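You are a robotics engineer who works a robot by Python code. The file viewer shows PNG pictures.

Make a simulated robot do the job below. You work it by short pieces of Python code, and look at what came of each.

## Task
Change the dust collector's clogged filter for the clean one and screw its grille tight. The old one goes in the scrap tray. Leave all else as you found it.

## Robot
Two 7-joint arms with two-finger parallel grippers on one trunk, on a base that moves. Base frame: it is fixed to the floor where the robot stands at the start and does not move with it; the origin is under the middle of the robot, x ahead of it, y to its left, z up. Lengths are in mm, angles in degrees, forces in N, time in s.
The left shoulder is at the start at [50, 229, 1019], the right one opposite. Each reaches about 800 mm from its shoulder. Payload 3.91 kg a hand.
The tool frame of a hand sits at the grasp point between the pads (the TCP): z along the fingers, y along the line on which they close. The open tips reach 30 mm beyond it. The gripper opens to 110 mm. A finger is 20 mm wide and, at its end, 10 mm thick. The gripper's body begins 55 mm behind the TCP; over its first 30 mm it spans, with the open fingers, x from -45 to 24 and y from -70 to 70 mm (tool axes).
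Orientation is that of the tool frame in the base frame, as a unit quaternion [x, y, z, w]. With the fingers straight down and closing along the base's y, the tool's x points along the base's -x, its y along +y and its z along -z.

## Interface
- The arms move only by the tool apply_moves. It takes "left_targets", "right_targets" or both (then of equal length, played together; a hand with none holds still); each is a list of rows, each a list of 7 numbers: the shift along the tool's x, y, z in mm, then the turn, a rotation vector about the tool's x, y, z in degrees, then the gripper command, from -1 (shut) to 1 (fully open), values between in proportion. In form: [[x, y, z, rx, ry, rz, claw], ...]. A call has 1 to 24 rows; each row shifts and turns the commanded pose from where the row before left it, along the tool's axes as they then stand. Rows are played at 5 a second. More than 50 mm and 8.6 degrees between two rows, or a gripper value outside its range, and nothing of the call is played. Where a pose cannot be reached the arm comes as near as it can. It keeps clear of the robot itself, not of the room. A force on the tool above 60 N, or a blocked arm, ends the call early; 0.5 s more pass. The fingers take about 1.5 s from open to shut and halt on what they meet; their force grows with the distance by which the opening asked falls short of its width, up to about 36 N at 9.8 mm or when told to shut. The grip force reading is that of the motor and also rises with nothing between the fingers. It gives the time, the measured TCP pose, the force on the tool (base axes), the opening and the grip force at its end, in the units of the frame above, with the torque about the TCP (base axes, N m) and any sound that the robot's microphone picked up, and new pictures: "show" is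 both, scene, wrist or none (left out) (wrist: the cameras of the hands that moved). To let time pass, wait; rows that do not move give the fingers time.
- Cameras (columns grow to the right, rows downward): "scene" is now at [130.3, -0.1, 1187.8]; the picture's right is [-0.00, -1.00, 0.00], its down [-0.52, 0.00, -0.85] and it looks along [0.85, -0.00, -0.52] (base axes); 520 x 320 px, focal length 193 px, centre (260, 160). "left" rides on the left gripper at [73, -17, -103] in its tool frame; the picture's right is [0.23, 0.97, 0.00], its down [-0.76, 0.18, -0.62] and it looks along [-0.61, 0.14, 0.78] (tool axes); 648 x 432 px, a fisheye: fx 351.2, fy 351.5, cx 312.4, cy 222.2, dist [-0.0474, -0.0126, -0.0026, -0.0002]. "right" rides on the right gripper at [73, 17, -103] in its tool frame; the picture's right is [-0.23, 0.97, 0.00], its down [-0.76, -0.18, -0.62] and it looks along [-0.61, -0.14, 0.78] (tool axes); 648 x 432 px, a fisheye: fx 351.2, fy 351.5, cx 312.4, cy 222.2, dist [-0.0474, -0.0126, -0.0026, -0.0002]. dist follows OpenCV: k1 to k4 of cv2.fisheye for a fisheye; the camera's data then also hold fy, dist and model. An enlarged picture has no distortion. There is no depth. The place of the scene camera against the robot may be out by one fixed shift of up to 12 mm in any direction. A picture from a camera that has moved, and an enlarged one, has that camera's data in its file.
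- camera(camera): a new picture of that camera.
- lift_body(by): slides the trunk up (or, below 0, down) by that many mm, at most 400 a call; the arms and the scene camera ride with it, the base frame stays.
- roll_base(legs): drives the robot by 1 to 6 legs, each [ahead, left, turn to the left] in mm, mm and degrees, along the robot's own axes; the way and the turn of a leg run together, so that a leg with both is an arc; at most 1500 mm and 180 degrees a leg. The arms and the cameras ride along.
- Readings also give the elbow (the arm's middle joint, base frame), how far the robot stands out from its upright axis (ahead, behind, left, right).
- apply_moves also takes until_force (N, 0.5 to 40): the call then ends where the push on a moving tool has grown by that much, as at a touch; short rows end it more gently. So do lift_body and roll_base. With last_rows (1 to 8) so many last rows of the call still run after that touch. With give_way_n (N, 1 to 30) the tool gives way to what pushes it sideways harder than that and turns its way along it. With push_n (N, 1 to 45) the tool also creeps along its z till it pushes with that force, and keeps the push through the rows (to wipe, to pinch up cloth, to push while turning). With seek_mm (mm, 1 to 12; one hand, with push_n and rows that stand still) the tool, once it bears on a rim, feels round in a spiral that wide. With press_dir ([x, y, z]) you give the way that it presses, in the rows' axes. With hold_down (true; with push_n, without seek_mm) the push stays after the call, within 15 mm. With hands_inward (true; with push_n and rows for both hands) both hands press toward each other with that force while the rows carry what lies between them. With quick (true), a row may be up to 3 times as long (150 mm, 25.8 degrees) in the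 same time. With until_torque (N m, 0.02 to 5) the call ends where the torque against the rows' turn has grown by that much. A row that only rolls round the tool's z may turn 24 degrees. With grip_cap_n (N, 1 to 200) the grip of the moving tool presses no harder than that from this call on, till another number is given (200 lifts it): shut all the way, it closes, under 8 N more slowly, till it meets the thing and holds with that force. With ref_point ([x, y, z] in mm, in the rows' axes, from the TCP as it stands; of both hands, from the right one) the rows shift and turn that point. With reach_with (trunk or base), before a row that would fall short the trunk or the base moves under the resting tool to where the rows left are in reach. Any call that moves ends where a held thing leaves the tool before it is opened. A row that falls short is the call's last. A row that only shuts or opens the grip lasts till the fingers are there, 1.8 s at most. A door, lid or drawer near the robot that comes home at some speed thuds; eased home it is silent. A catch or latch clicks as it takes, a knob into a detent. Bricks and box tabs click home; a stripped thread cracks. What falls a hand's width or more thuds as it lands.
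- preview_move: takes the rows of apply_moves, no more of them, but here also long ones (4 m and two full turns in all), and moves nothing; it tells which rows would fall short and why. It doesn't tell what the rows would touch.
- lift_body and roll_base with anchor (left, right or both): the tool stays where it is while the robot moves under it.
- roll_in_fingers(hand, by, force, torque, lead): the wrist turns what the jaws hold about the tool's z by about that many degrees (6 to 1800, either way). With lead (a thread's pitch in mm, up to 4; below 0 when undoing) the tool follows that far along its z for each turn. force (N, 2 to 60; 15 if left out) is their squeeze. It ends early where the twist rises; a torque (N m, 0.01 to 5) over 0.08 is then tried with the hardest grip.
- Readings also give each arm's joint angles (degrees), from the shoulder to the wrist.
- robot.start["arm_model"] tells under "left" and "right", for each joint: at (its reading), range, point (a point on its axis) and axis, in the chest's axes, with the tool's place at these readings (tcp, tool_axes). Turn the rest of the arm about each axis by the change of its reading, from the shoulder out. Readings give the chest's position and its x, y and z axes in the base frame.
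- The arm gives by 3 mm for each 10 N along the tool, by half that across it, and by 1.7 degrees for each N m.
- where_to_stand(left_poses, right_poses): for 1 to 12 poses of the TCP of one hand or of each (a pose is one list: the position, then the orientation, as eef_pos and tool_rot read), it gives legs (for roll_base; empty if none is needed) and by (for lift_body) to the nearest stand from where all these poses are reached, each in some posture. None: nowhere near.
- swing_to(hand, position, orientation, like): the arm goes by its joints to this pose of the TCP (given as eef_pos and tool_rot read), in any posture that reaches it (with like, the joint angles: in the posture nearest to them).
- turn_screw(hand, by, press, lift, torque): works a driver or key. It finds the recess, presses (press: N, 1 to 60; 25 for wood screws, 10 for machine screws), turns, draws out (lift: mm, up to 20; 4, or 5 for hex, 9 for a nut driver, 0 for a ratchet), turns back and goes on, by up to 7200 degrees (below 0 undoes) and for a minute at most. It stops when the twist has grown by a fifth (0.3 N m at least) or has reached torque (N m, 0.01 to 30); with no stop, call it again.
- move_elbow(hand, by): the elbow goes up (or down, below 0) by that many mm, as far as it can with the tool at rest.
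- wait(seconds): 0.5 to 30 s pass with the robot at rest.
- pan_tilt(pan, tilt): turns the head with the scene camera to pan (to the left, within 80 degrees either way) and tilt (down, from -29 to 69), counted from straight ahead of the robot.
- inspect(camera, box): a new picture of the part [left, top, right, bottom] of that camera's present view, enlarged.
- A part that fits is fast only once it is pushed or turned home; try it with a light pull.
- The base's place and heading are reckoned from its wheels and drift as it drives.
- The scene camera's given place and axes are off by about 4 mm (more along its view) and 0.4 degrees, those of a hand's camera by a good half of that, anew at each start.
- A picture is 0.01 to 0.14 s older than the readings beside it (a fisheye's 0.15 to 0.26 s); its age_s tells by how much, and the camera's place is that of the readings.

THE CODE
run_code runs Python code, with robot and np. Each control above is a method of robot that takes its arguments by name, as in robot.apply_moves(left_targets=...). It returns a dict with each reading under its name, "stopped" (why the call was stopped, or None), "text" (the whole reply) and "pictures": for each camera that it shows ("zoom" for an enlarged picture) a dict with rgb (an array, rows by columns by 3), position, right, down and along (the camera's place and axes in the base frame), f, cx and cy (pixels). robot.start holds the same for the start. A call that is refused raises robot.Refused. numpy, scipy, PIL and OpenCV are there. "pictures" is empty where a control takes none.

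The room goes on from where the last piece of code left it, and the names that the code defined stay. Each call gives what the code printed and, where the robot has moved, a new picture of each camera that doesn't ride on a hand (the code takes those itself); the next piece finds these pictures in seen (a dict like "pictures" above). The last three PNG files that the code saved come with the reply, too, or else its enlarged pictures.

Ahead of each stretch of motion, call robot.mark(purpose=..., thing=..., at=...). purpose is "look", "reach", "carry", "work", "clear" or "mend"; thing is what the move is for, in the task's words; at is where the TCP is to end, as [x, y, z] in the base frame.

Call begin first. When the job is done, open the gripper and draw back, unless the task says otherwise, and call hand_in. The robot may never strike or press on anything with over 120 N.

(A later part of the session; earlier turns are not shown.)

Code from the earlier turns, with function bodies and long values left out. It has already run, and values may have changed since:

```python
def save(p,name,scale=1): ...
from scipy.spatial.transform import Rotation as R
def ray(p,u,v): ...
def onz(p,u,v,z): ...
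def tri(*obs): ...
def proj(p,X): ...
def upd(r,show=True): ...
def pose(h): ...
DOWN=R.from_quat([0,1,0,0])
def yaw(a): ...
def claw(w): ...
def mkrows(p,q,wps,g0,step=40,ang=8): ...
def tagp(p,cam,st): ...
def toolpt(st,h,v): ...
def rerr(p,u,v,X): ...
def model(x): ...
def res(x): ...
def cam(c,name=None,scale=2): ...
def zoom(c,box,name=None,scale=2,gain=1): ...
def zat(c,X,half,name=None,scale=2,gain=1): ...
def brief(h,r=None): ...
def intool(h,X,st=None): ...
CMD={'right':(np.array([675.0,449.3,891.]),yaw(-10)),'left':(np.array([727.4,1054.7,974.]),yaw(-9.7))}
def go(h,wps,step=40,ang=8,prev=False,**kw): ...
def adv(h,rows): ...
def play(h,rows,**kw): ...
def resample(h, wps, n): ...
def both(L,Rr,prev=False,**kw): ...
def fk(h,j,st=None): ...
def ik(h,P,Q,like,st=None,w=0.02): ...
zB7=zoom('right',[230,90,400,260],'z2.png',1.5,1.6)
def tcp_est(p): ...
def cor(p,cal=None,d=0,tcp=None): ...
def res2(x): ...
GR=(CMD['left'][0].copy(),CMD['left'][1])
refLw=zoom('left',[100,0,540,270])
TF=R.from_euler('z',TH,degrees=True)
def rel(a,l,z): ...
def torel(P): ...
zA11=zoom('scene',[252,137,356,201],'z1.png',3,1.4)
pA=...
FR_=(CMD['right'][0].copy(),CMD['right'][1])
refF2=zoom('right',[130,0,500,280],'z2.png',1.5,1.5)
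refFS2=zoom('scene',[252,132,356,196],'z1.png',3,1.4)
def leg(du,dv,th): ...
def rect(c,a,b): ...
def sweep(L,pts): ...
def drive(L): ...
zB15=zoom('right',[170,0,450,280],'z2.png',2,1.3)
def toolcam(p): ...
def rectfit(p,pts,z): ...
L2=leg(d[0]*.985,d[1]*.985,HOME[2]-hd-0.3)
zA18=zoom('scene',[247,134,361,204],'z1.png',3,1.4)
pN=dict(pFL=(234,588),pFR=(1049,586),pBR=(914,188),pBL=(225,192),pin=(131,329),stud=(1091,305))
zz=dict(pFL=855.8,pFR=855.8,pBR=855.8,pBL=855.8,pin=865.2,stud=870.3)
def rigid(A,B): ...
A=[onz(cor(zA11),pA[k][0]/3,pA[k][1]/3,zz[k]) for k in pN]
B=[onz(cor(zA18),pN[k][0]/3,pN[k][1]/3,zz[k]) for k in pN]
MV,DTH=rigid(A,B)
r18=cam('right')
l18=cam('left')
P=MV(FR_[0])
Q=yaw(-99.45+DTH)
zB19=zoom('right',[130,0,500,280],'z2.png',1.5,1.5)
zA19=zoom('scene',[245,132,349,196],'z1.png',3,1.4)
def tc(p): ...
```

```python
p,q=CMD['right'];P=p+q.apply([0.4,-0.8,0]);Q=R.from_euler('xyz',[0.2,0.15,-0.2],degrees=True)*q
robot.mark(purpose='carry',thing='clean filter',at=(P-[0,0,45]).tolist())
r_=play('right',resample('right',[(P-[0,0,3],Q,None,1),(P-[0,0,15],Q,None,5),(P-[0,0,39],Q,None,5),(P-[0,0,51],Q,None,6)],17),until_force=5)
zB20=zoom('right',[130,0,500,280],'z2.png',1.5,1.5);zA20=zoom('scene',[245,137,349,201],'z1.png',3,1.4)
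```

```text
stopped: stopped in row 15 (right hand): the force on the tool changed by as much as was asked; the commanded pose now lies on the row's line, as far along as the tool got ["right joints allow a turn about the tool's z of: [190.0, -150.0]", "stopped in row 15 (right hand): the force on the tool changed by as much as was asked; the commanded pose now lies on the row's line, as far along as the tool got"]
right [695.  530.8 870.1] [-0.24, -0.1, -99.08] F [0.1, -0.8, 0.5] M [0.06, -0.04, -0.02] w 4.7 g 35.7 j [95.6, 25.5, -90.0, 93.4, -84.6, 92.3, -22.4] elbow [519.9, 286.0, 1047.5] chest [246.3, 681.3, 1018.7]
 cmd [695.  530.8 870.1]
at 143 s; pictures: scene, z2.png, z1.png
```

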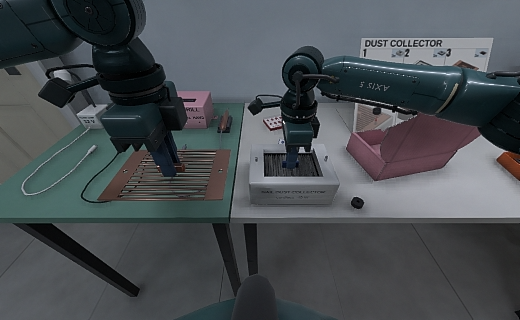

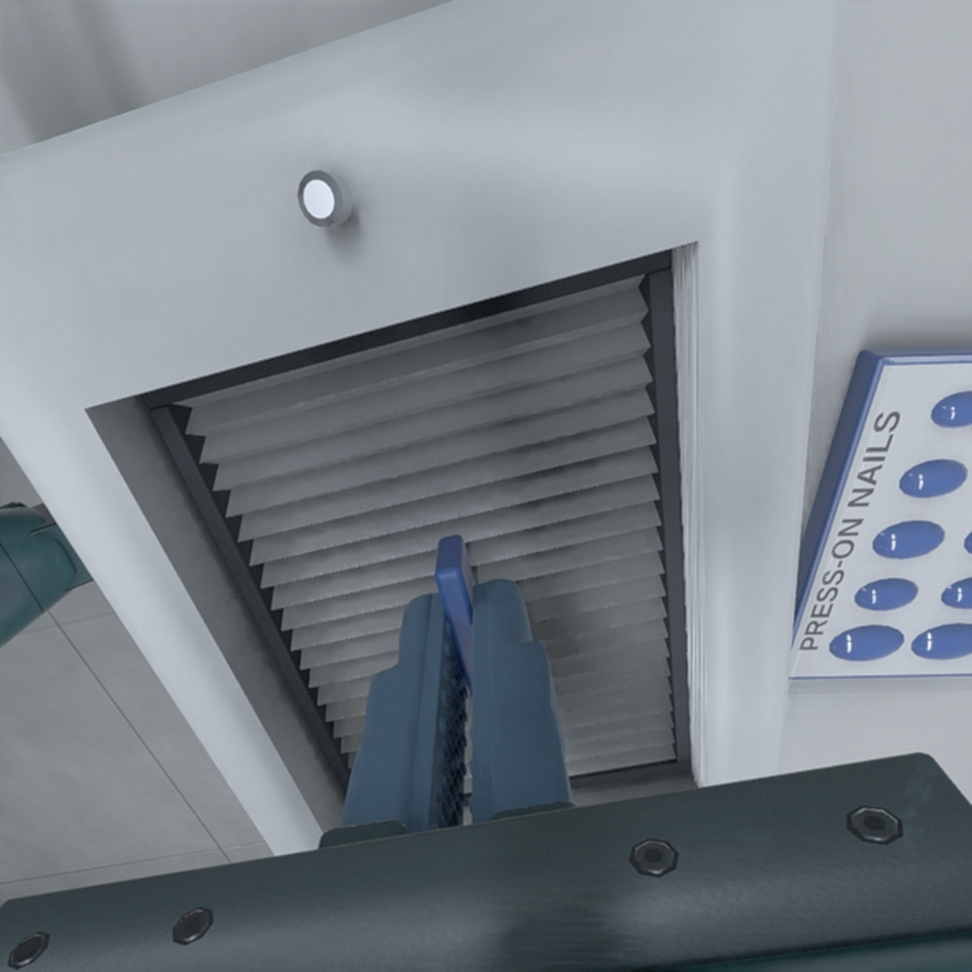

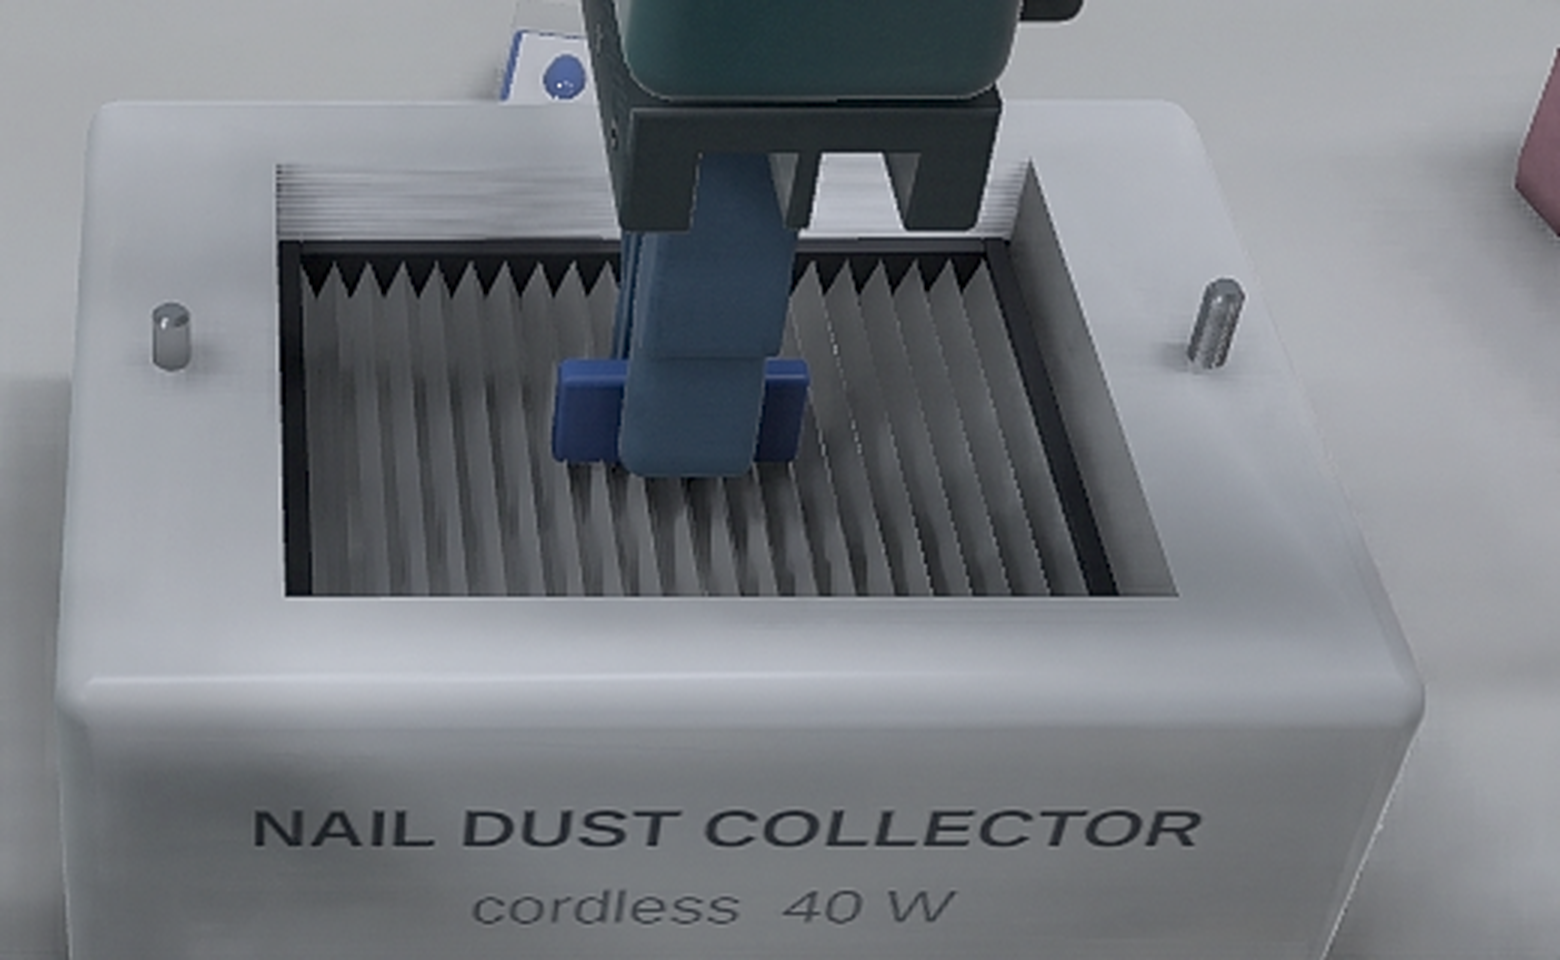

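```python
CMD['right']=(np.array([694.2,530.6,870.3]),R.from_euler('xyz',[-.1,-.05,0],degrees=True)*yaw(-99.3))
NUT=MV([593.7,391.5,812.2]);GP=MV(GR[0]);GQ=yaw(-99.45+DTH);print(NUT,GP)
CMD['left']=(np.array([625.5,769.8,959.3]),CMD['left'][1]);print((CMD['left'][1]*DOWN.inv()).as_euler('xyz',degrees=True))
robot.mark(purpose='clear',thing='clean filter',at=[694,530,915])
play('right',[[0,0,0,0,0,0,claw(24)]]+resample('right',[([694.2,530.6,915],None,claw(24),3)],3))
zA21=zoom('scene',[245,137,349,201],'z3.png',2,1.4)
LW=[(CMD['left'][0],None,-1,3),(GP+[0,25,50],GQ,-1,9),(GP+[0,0,32],GQ,-1,2),(GP+[0,0,19],GQ,-1,2)]
RW=[([670,490,935],yaw(-76),claw(40),3),([603,402,930],yaw(-14),claw(40),9),([NUT[0],NUT[1],895],yaw(-9.7),claw(40),4)]
both(LW,RW,prev=True)
robot.mark(purpose='carry',thing='grille',at=GP.tolist())
both(LW,RW)
zA22=zoom('scene',[245,132,349,196],'z1.png',3,1.4)
zR22=zat('right',[690,520,868],110,'z2.png',2,1.4)
```

```text
[597.8 391.8 812.2] [694.4 530.7 891.5]
[  0.    0.  -99.3]
stopped: None ["right joints allow a turn about the tool's z of: [200.0, -150.0]"]
right [694.  531.2 917.2] [-0.24, -0.1, -99.08] F [0.2, -0.1, -0.3] M [-0.03, -0.01, 0.04] w 23.8 g 0.0 j [99.6, 24.9, -87.1, 91.7, -80.9, 96.8, -22.9] elbow [524.1, 290.1, 1069.2] chest [246.3, 681.4, 1018.8]
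 cmd [694.2 530.6 915. ]
every row is in reach
stopped: None ["left joints allow a turn about the tool's z of: [150.0, -210.0]", "right joints allow a turn about the tool's z of: [290.0, -50.0]"]
left [696.7 531.2 910.9] [-0.01, 0.16, -99.17] F [-0.5, 0.4, -0.6] M [-0.02, 0.0, 0.0] w 11.2 g 35.4 j [101.2, -1.1, -90.3, 69.9, 100.6, -93.4, -18.4] elbow [629.4, 823.8, 1080.3] chest [246.4, 681.2, 1019.1]
right [598.6 391.3 894.3] [0.18, 0.59, -9.52] F [0.3, 0.5, 0.6] M [0.02, 0.02, 0.02] w 39.8 g 0.0 j [92.6, 56.6, -80.5, 117.1, -82.8, 99.8, -118.7] elbow [400.2, 168.2, 1029.5] chest [246.4, 681.2, 1019.1]
cmd [694.4 530.7 910.5] [597.8 391.8 895. ]
at 148 s; pictures: scene, z3.png, z1.png, z2.png
```

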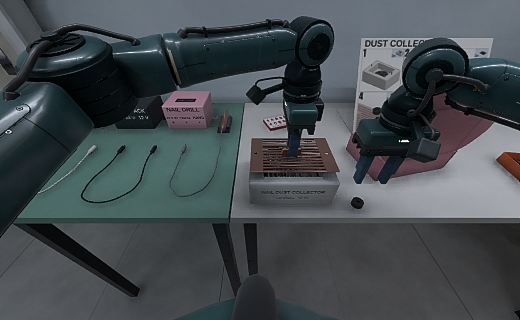

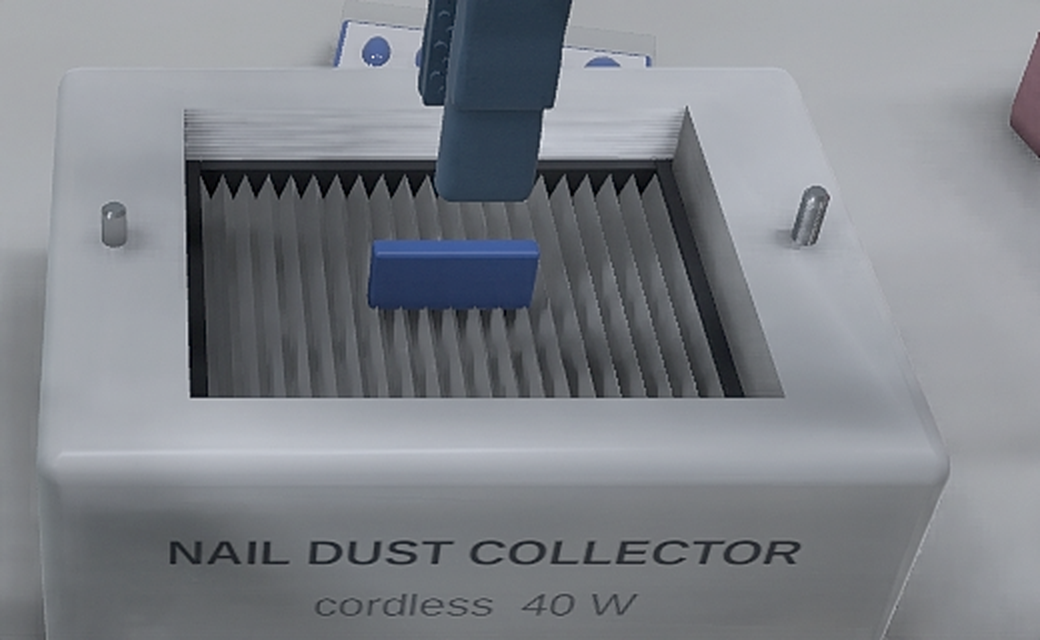

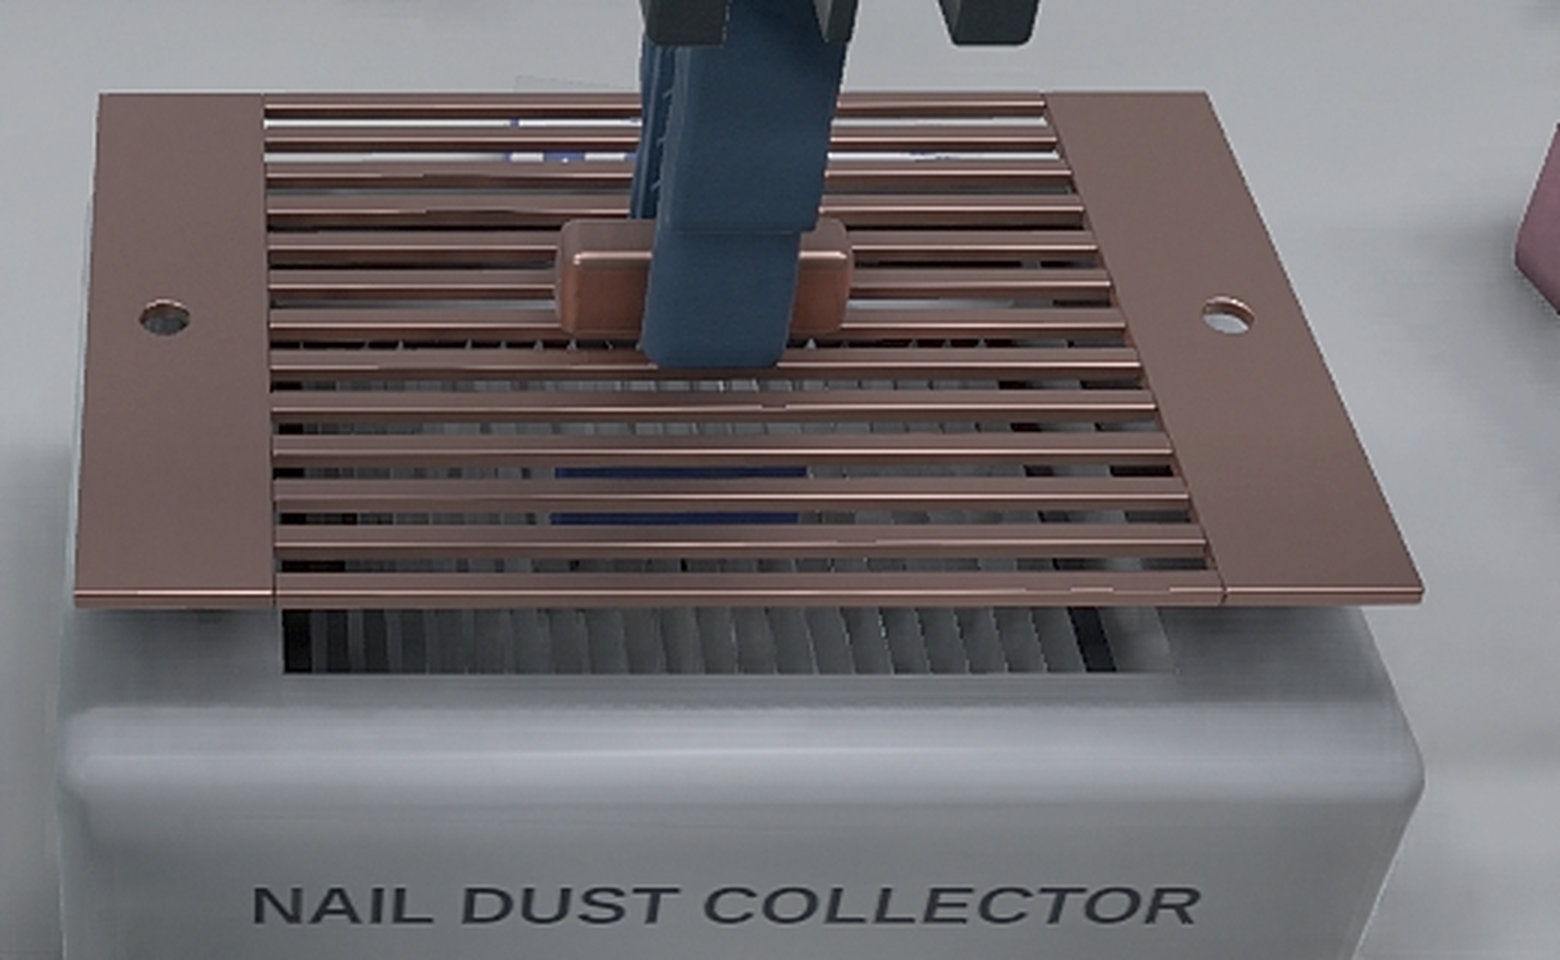

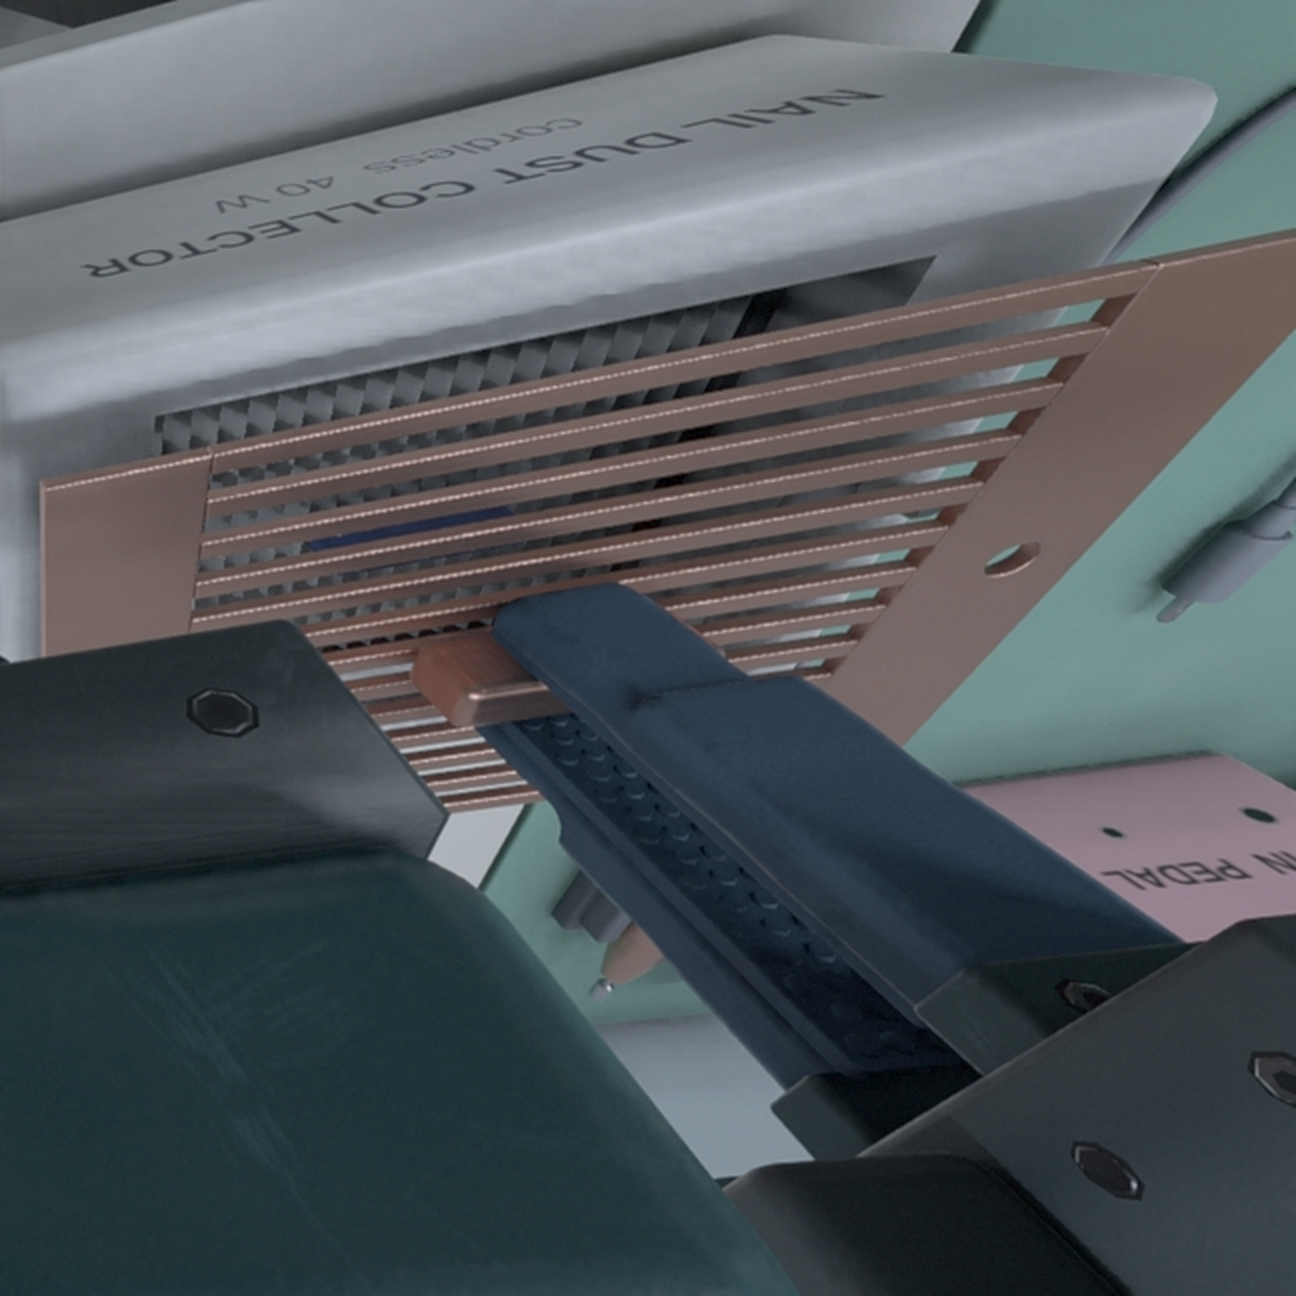

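```python
a=cor(zA22);b=cor(zR22);Pt={}
for k,A,B in[('pFL',(284,674),(937,255)),('pFR',(1177,674),(156,417)),('FR',(1424,590),(45,490)),('FRi',(1224,591),(212,457)),('FLi',(274,594),(1159,265)),('hole',(164,317),(1013,560))]:
    X,e=tri((a,A[0]/3-.3,A[1]/3-.3),(b,B[0]/2-.3,B[1]/2-.3));Pt[k]=X;print(k,X,e)
CF=R.from_euler('z',-9.47+DTH,degrees=True)
c=(Pt['pFL']+Pt['pFR'])/2+CF.apply([51,0,0])
for k in Pt: print(k,CF.inv().apply(Pt[k]-c))
# scene only, against the pins seen just before
a0=cor(zA20)
c0=(onz(a0,286/3,597/3,855.8)+onz(a0,1179/3,597/3,855.8))/2;c1=(onz(a,284/3,674/3,855.8)+onz(a,1177/3,674/3,855.8))/2
print('pins',CF.inv().apply(onz(a0,172/3,312/3,865.2)-c0),CF.inv().apply(onz(a0,1226/3,287/3,870.3)-c0))
for z in(877.2,878.2): print('holes',z,CF.inv().apply(onz(a,164/3,317/3,z)-c1),CF.inv().apply(onz(a,1228/3,314/3,z)-c1))
zL22=zoom('left',[100,0,540,270],'z2.png',2,1.3);save(refLw,'z1.png',2)
```

```text
pFL [652.9 602.9 853.2] [2.1, 2.1]
pFR [632.1 475.3 853.6] [1.7, 1.7]
FR [623.1 448.4 875.8] [1.2, 1.2]
FRi [627.5 475.7 875.7] [1.2, 1.2]
FLi [647.5 605.7 876.1] [1.5, 1.5]
hole [709.1 612.1 876.2] [1.6, 1.6]
pFL [-50.9  64.6  -0.2]
pFR [-51.1 -64.6   0.2]
FR [-55.6 -92.7  22.4]
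FRi [-55.6 -64.9  22.4]
FLi [-56.7  66.5  22.7]
hole [ 3.1 82.7 22.8]
pins [52.  81.2  9.4] [ 51.6 -81.1  14.5]
holes 877.2 [55.  82.  21.4] [ 55.3 -81.1  21.4]
holes 878.2 [53.8 82.  22.4] [ 54.1 -80.6  22.4]
at 148 s; pictures: z2.png, z1.png
```

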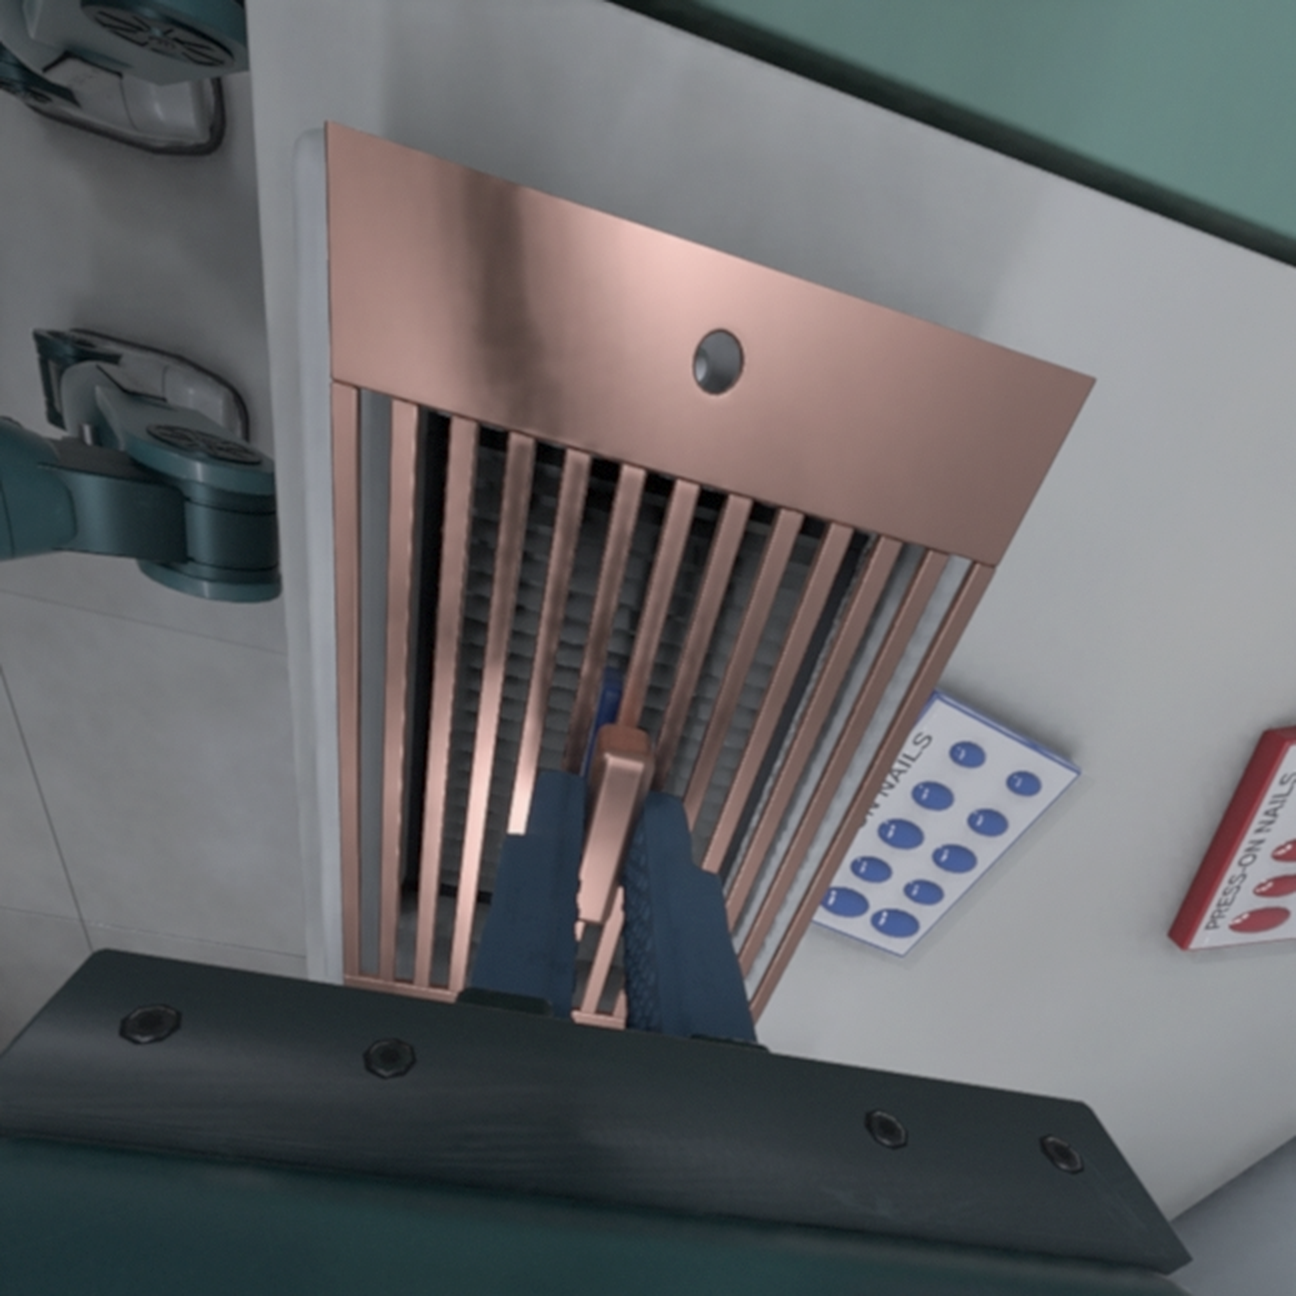

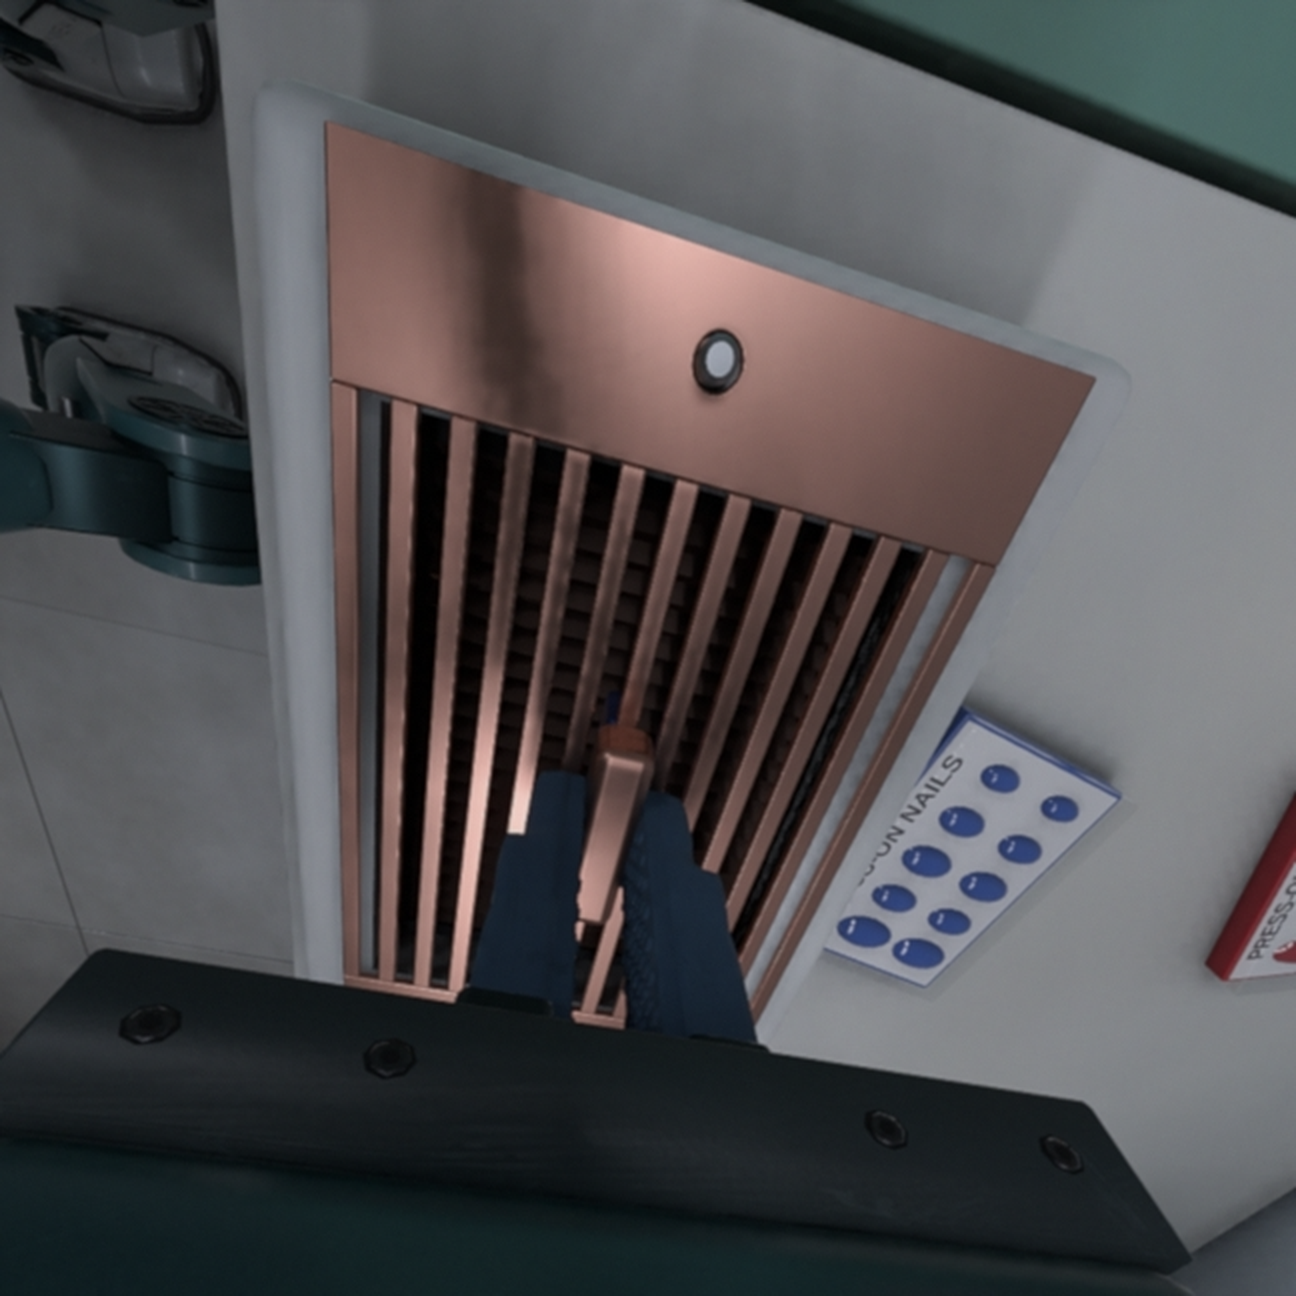

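```python
t=toolcam(zL22);print(onz(t,720/2,358/2,26.3),onz(t,718.5/2,361.5/2,32.8),onz(t,694/2,368/2,45.8))
zh=zoom('left',[310,0,370,20],'z2.png',1,1.3)
```

```text
[81.9 -1.  26.3] [81.9 -0.3 32.8] [80.8 -2.6 45.8]
at 148 s; pictures: z2.png
```

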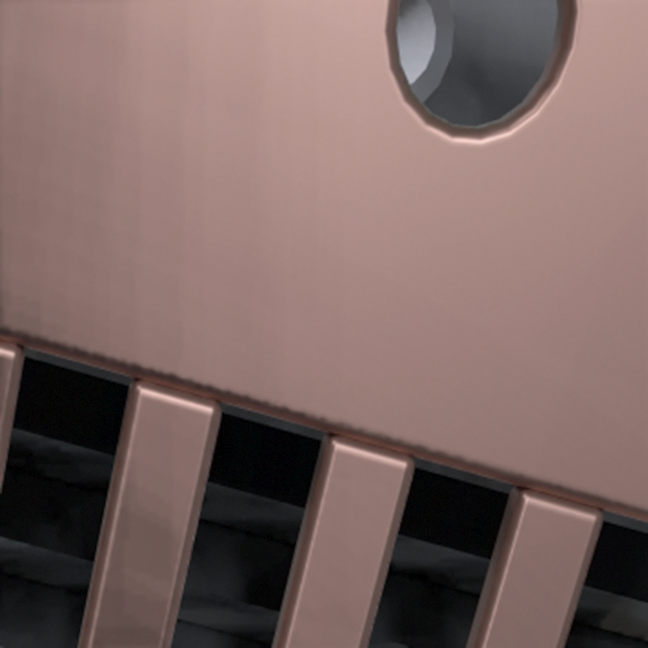

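```python
p,q=CMD['left'];P=p+q.apply([-0.8,-2.4,0]);Q=q*R.from_rotvec([0,0,.2],degrees=True)
robot.mark(purpose='carry',thing='grille',at=(P-[0,0,20]).tolist())
r_=play('left',resample('left',[(P-[0,0,1],Q,None,1),(P-[0,0,25],Q,None,12)],13),until_force=5)
zA23=zoom('scene',[245,137,349,201],'z1.png',3,1.2);zL23=zoom('left',[100,0,540,270],'z2.png',1.5,1.3)
zR23=zoom('right',[230,50,400,220],'z3.png',1.5,1.6)
```

```text
stopped: stopped in row 13 (left hand): the force on the tool changed by as much as was asked; the commanded pose now lies on the row's line, as far along as the tool got ["left joints allow a turn about the tool's z of: [150.0, -190.0]", "stopped in row 13 (left hand): the force on the tool changed by as much as was asked; the commanded pose now lies on the row's line, as far along as the tool got"]
left [693.6 529.  891.6] [0.0, 0.0, -99.08] F [-0.3, 0.5, -0.3] M [-0.06, -0.05, 0.02] w 11.2 g 35.9 j [99.2, -0.9, -91.1, 71.3, 99.0, -91.8, -17.3] elbow [631.9, 822.1, 1070.1] chest [246.3, 681.3, 1019.0]
 cmd [693.6 529.  891.6]
at 151 s; pictures: scene, z1.png, z2.png, z3.png
```

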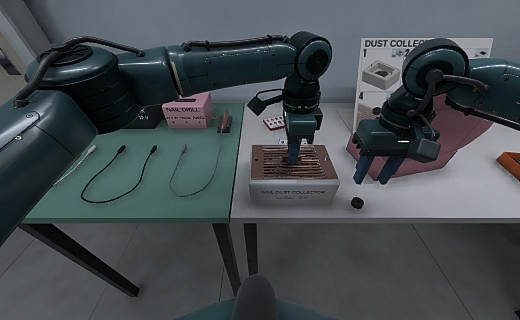

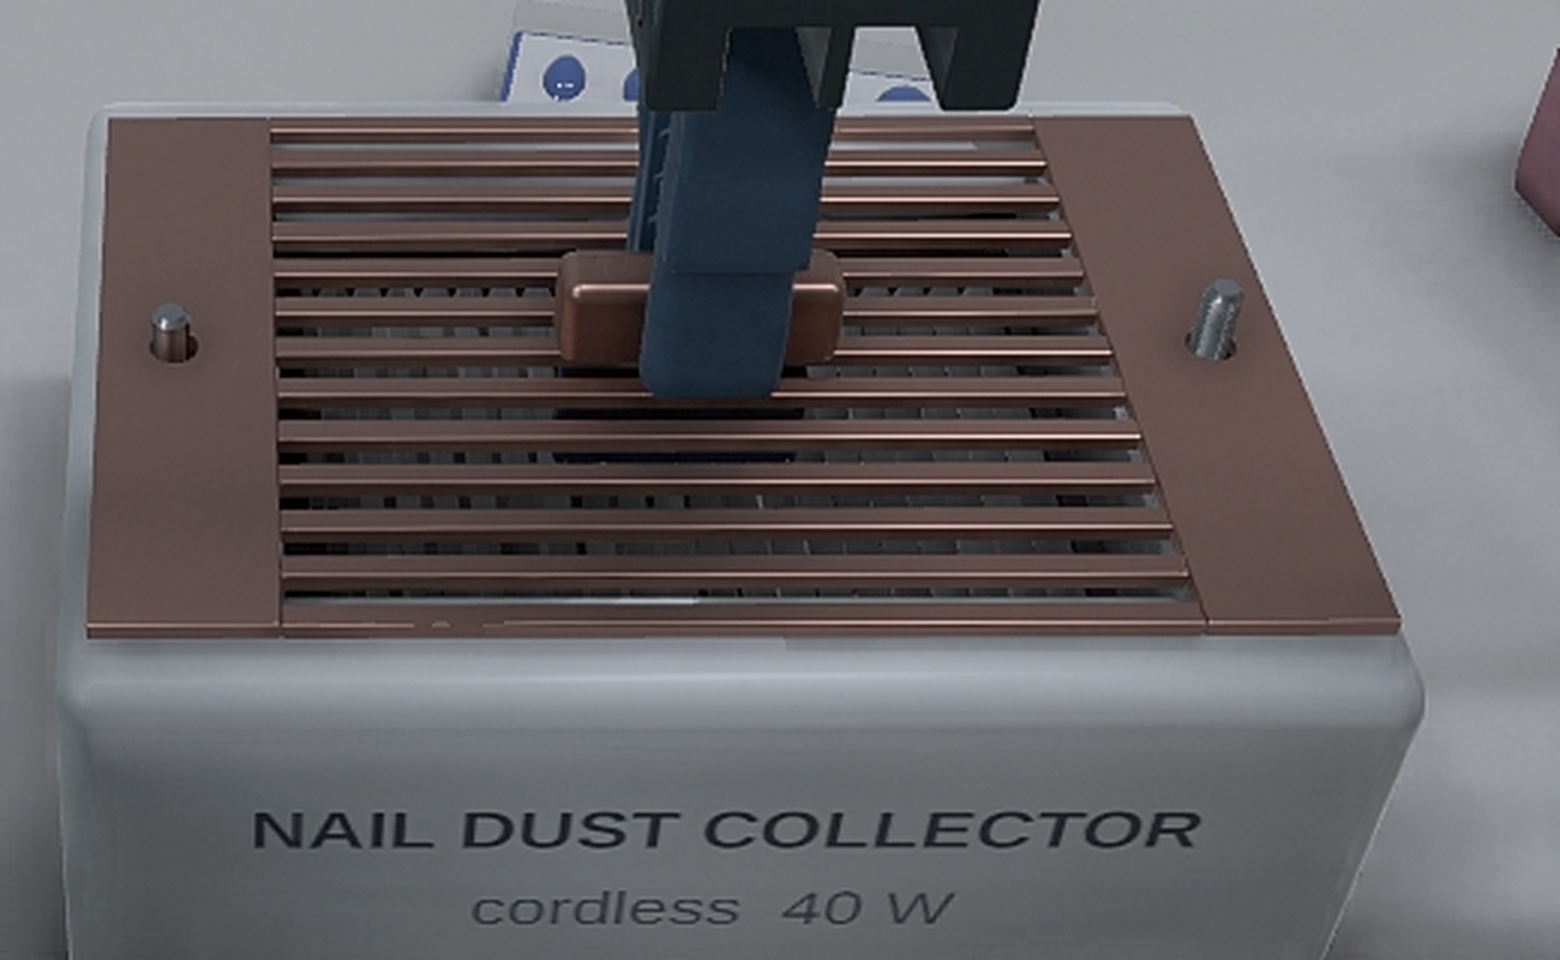

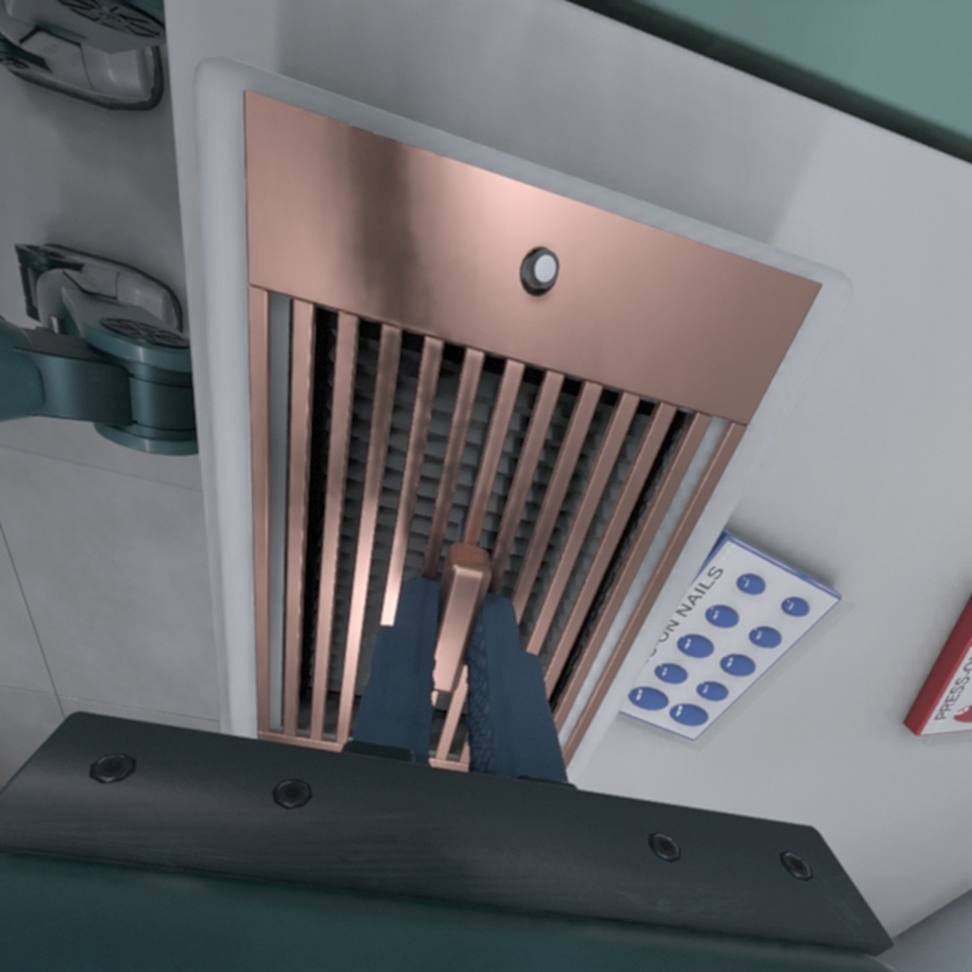

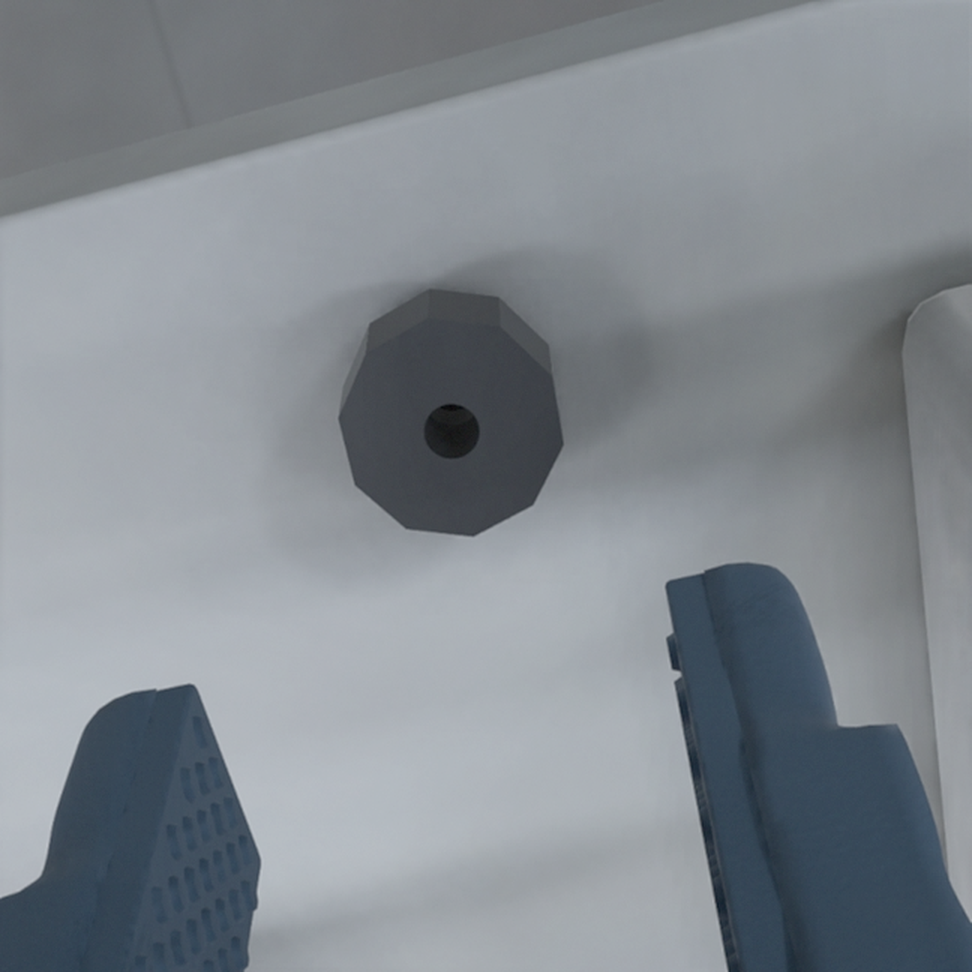

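```python
brief('right')
def nutfit(p,pts,sc):
    t=tc(p)
    for z in (16.5,):
        V=np.array([onz(t,u/sc-.3,v/sc-.3,z) for u,v in pts]);c=V.mean(0);r=np.linalg.norm(V-c,axis=1).mean()
        ang=np.degrees(np.angle(np.exp(10j*np.arctan2((V-c)[:,1],(V-c)[:,0])).mean()))/10
    return c,r,ang,t['position']
c,r0,an,o=nutfit(zB7,[(419,434),(529,446),(483,713),(383,704),(319,480),(572,675)],1.5);print('held',c,r0,an);NT=c.copy()
c,r1,an,o=nutfit(zR23,[(339,418),(563,443),(533,505),(367,352),(473,536),(427,318),(405,528),(501,326)],1.5);c=o+(c-o)*r0/r1;print('now',c,an)
p,q=CMD['right'];qm=R.from_euler('xyz',[0.15,0.5,0],degrees=True)*yaw(-9.6);CMD['right']=(p,qm)
N=p+qm.apply(c);print(N,tri((cor(zR23),452/1.5,431/1.5),(cor(cam('scene')),357.5,201)))
NP=np.array([N[0],N[1],812.5]);NQ=yaw(-9.6-an);print(NP)
assert np.linalg.norm(NP-NUT)<5
robot.mark(purpose='clear',thing='grille',at=rel(380,160,960).tolist())
play('left',[[0,0,0,0,0,0,claw(32)]])
pl=CMD['left'][0]
robot.mark(purpose='reach',thing='thumb nut of the grille',at=NP.tolist())
both([(pl+[0,0,35],None,claw(32),3),(rel(380,160,960),None,claw(60),8)],[(NP+[0,0,22],NQ,None,6),(NP+[0,0,5],NQ,None,3),(NP+[0,0,1],NQ,None,2)])
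zB24=zoom('right',[230,90,400,260],'z2.png',1.5,1.6);zS24=zat('scene',[681,450,865],22,'z3.png',2,1.3);zA24=zoom('scene',[245,137,349,201],'z1.png',2,1.2)
```

```text
right [598.5 391.4 894.6] [0.18, 0.59, -9.64] F [0.2, 0.5, 0.2] M [0.0, 0.0, 0.0] w 39.8 g 0.0 j [92.6, 56.6, -80.5, 117.1, -82.7, 99.8, -118.6] elbow [400.2, 168.2, 1029.5] chest [246.3, 681.3, 1019.0]
held [ 0.   0.5 16.5] 13.244052582778226 2.5557472765014757
now [ 1.5 -0.3 95.7] 2.2843096312899216
[595.5 392.1 799.3] (array([597.8, 394.1, 796.3]), [1.4, 1.4])
[595.5 392.1 812.5]
stopped: None ["left joints allow a turn about the tool's z of: [150.0, -190.0]"]
left [693.7 529.1 891.6] [0.0, 0.0, -99.08] F [0.4, -0.3, -0.2] M [0.01, -0.02, -0.02] w 32.2 g 0.0 j [99.2, -0.9, -91.1, 71.3, 99.0, -91.8, -17.3] elbow [631.9, 822.1, 1070.1] chest [246.4, 681.3, 1019.0]
 cmd [693.6 529.  891.6]
stopped: None ["left joints allow a turn about the tool's z of: [150.0, -210.0]", "right joints allow a turn about the tool's z of: [290.0, -50.0]"]
left [645.7 778.7 959.6] [0.34, -0.14, -98.92] F [0.1, 0.1, -0.4] M [0.01, 0.0, 0.03] w 60.4 g 0.1 j [106.2, 45.5, -83.5, 115.7, 108.2, -100.9, -17.0] elbow [584.5, 1069.7, 1086.5] chest [246.4, 682.1, 1018.7]
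right [596.1 392.7 812.3] [0.1, 0.13, -11.82] F [0.6, -0.1, -0.5] M [-0.03, -0.01, 0.02] w 39.8 g 0.1 j [83.4, 57.9, -85.4, 119.2, -93.3, 90.7, -116.4] elbow [396.5, 170.7, 1000.0] chest [246.4, 682.1, 1018.7]
cmd [645.6 776.8 960. ] [595.5 392.1 813.5]
at 154 s; pictures: scene, z2.png, z3.png, z1.png
```

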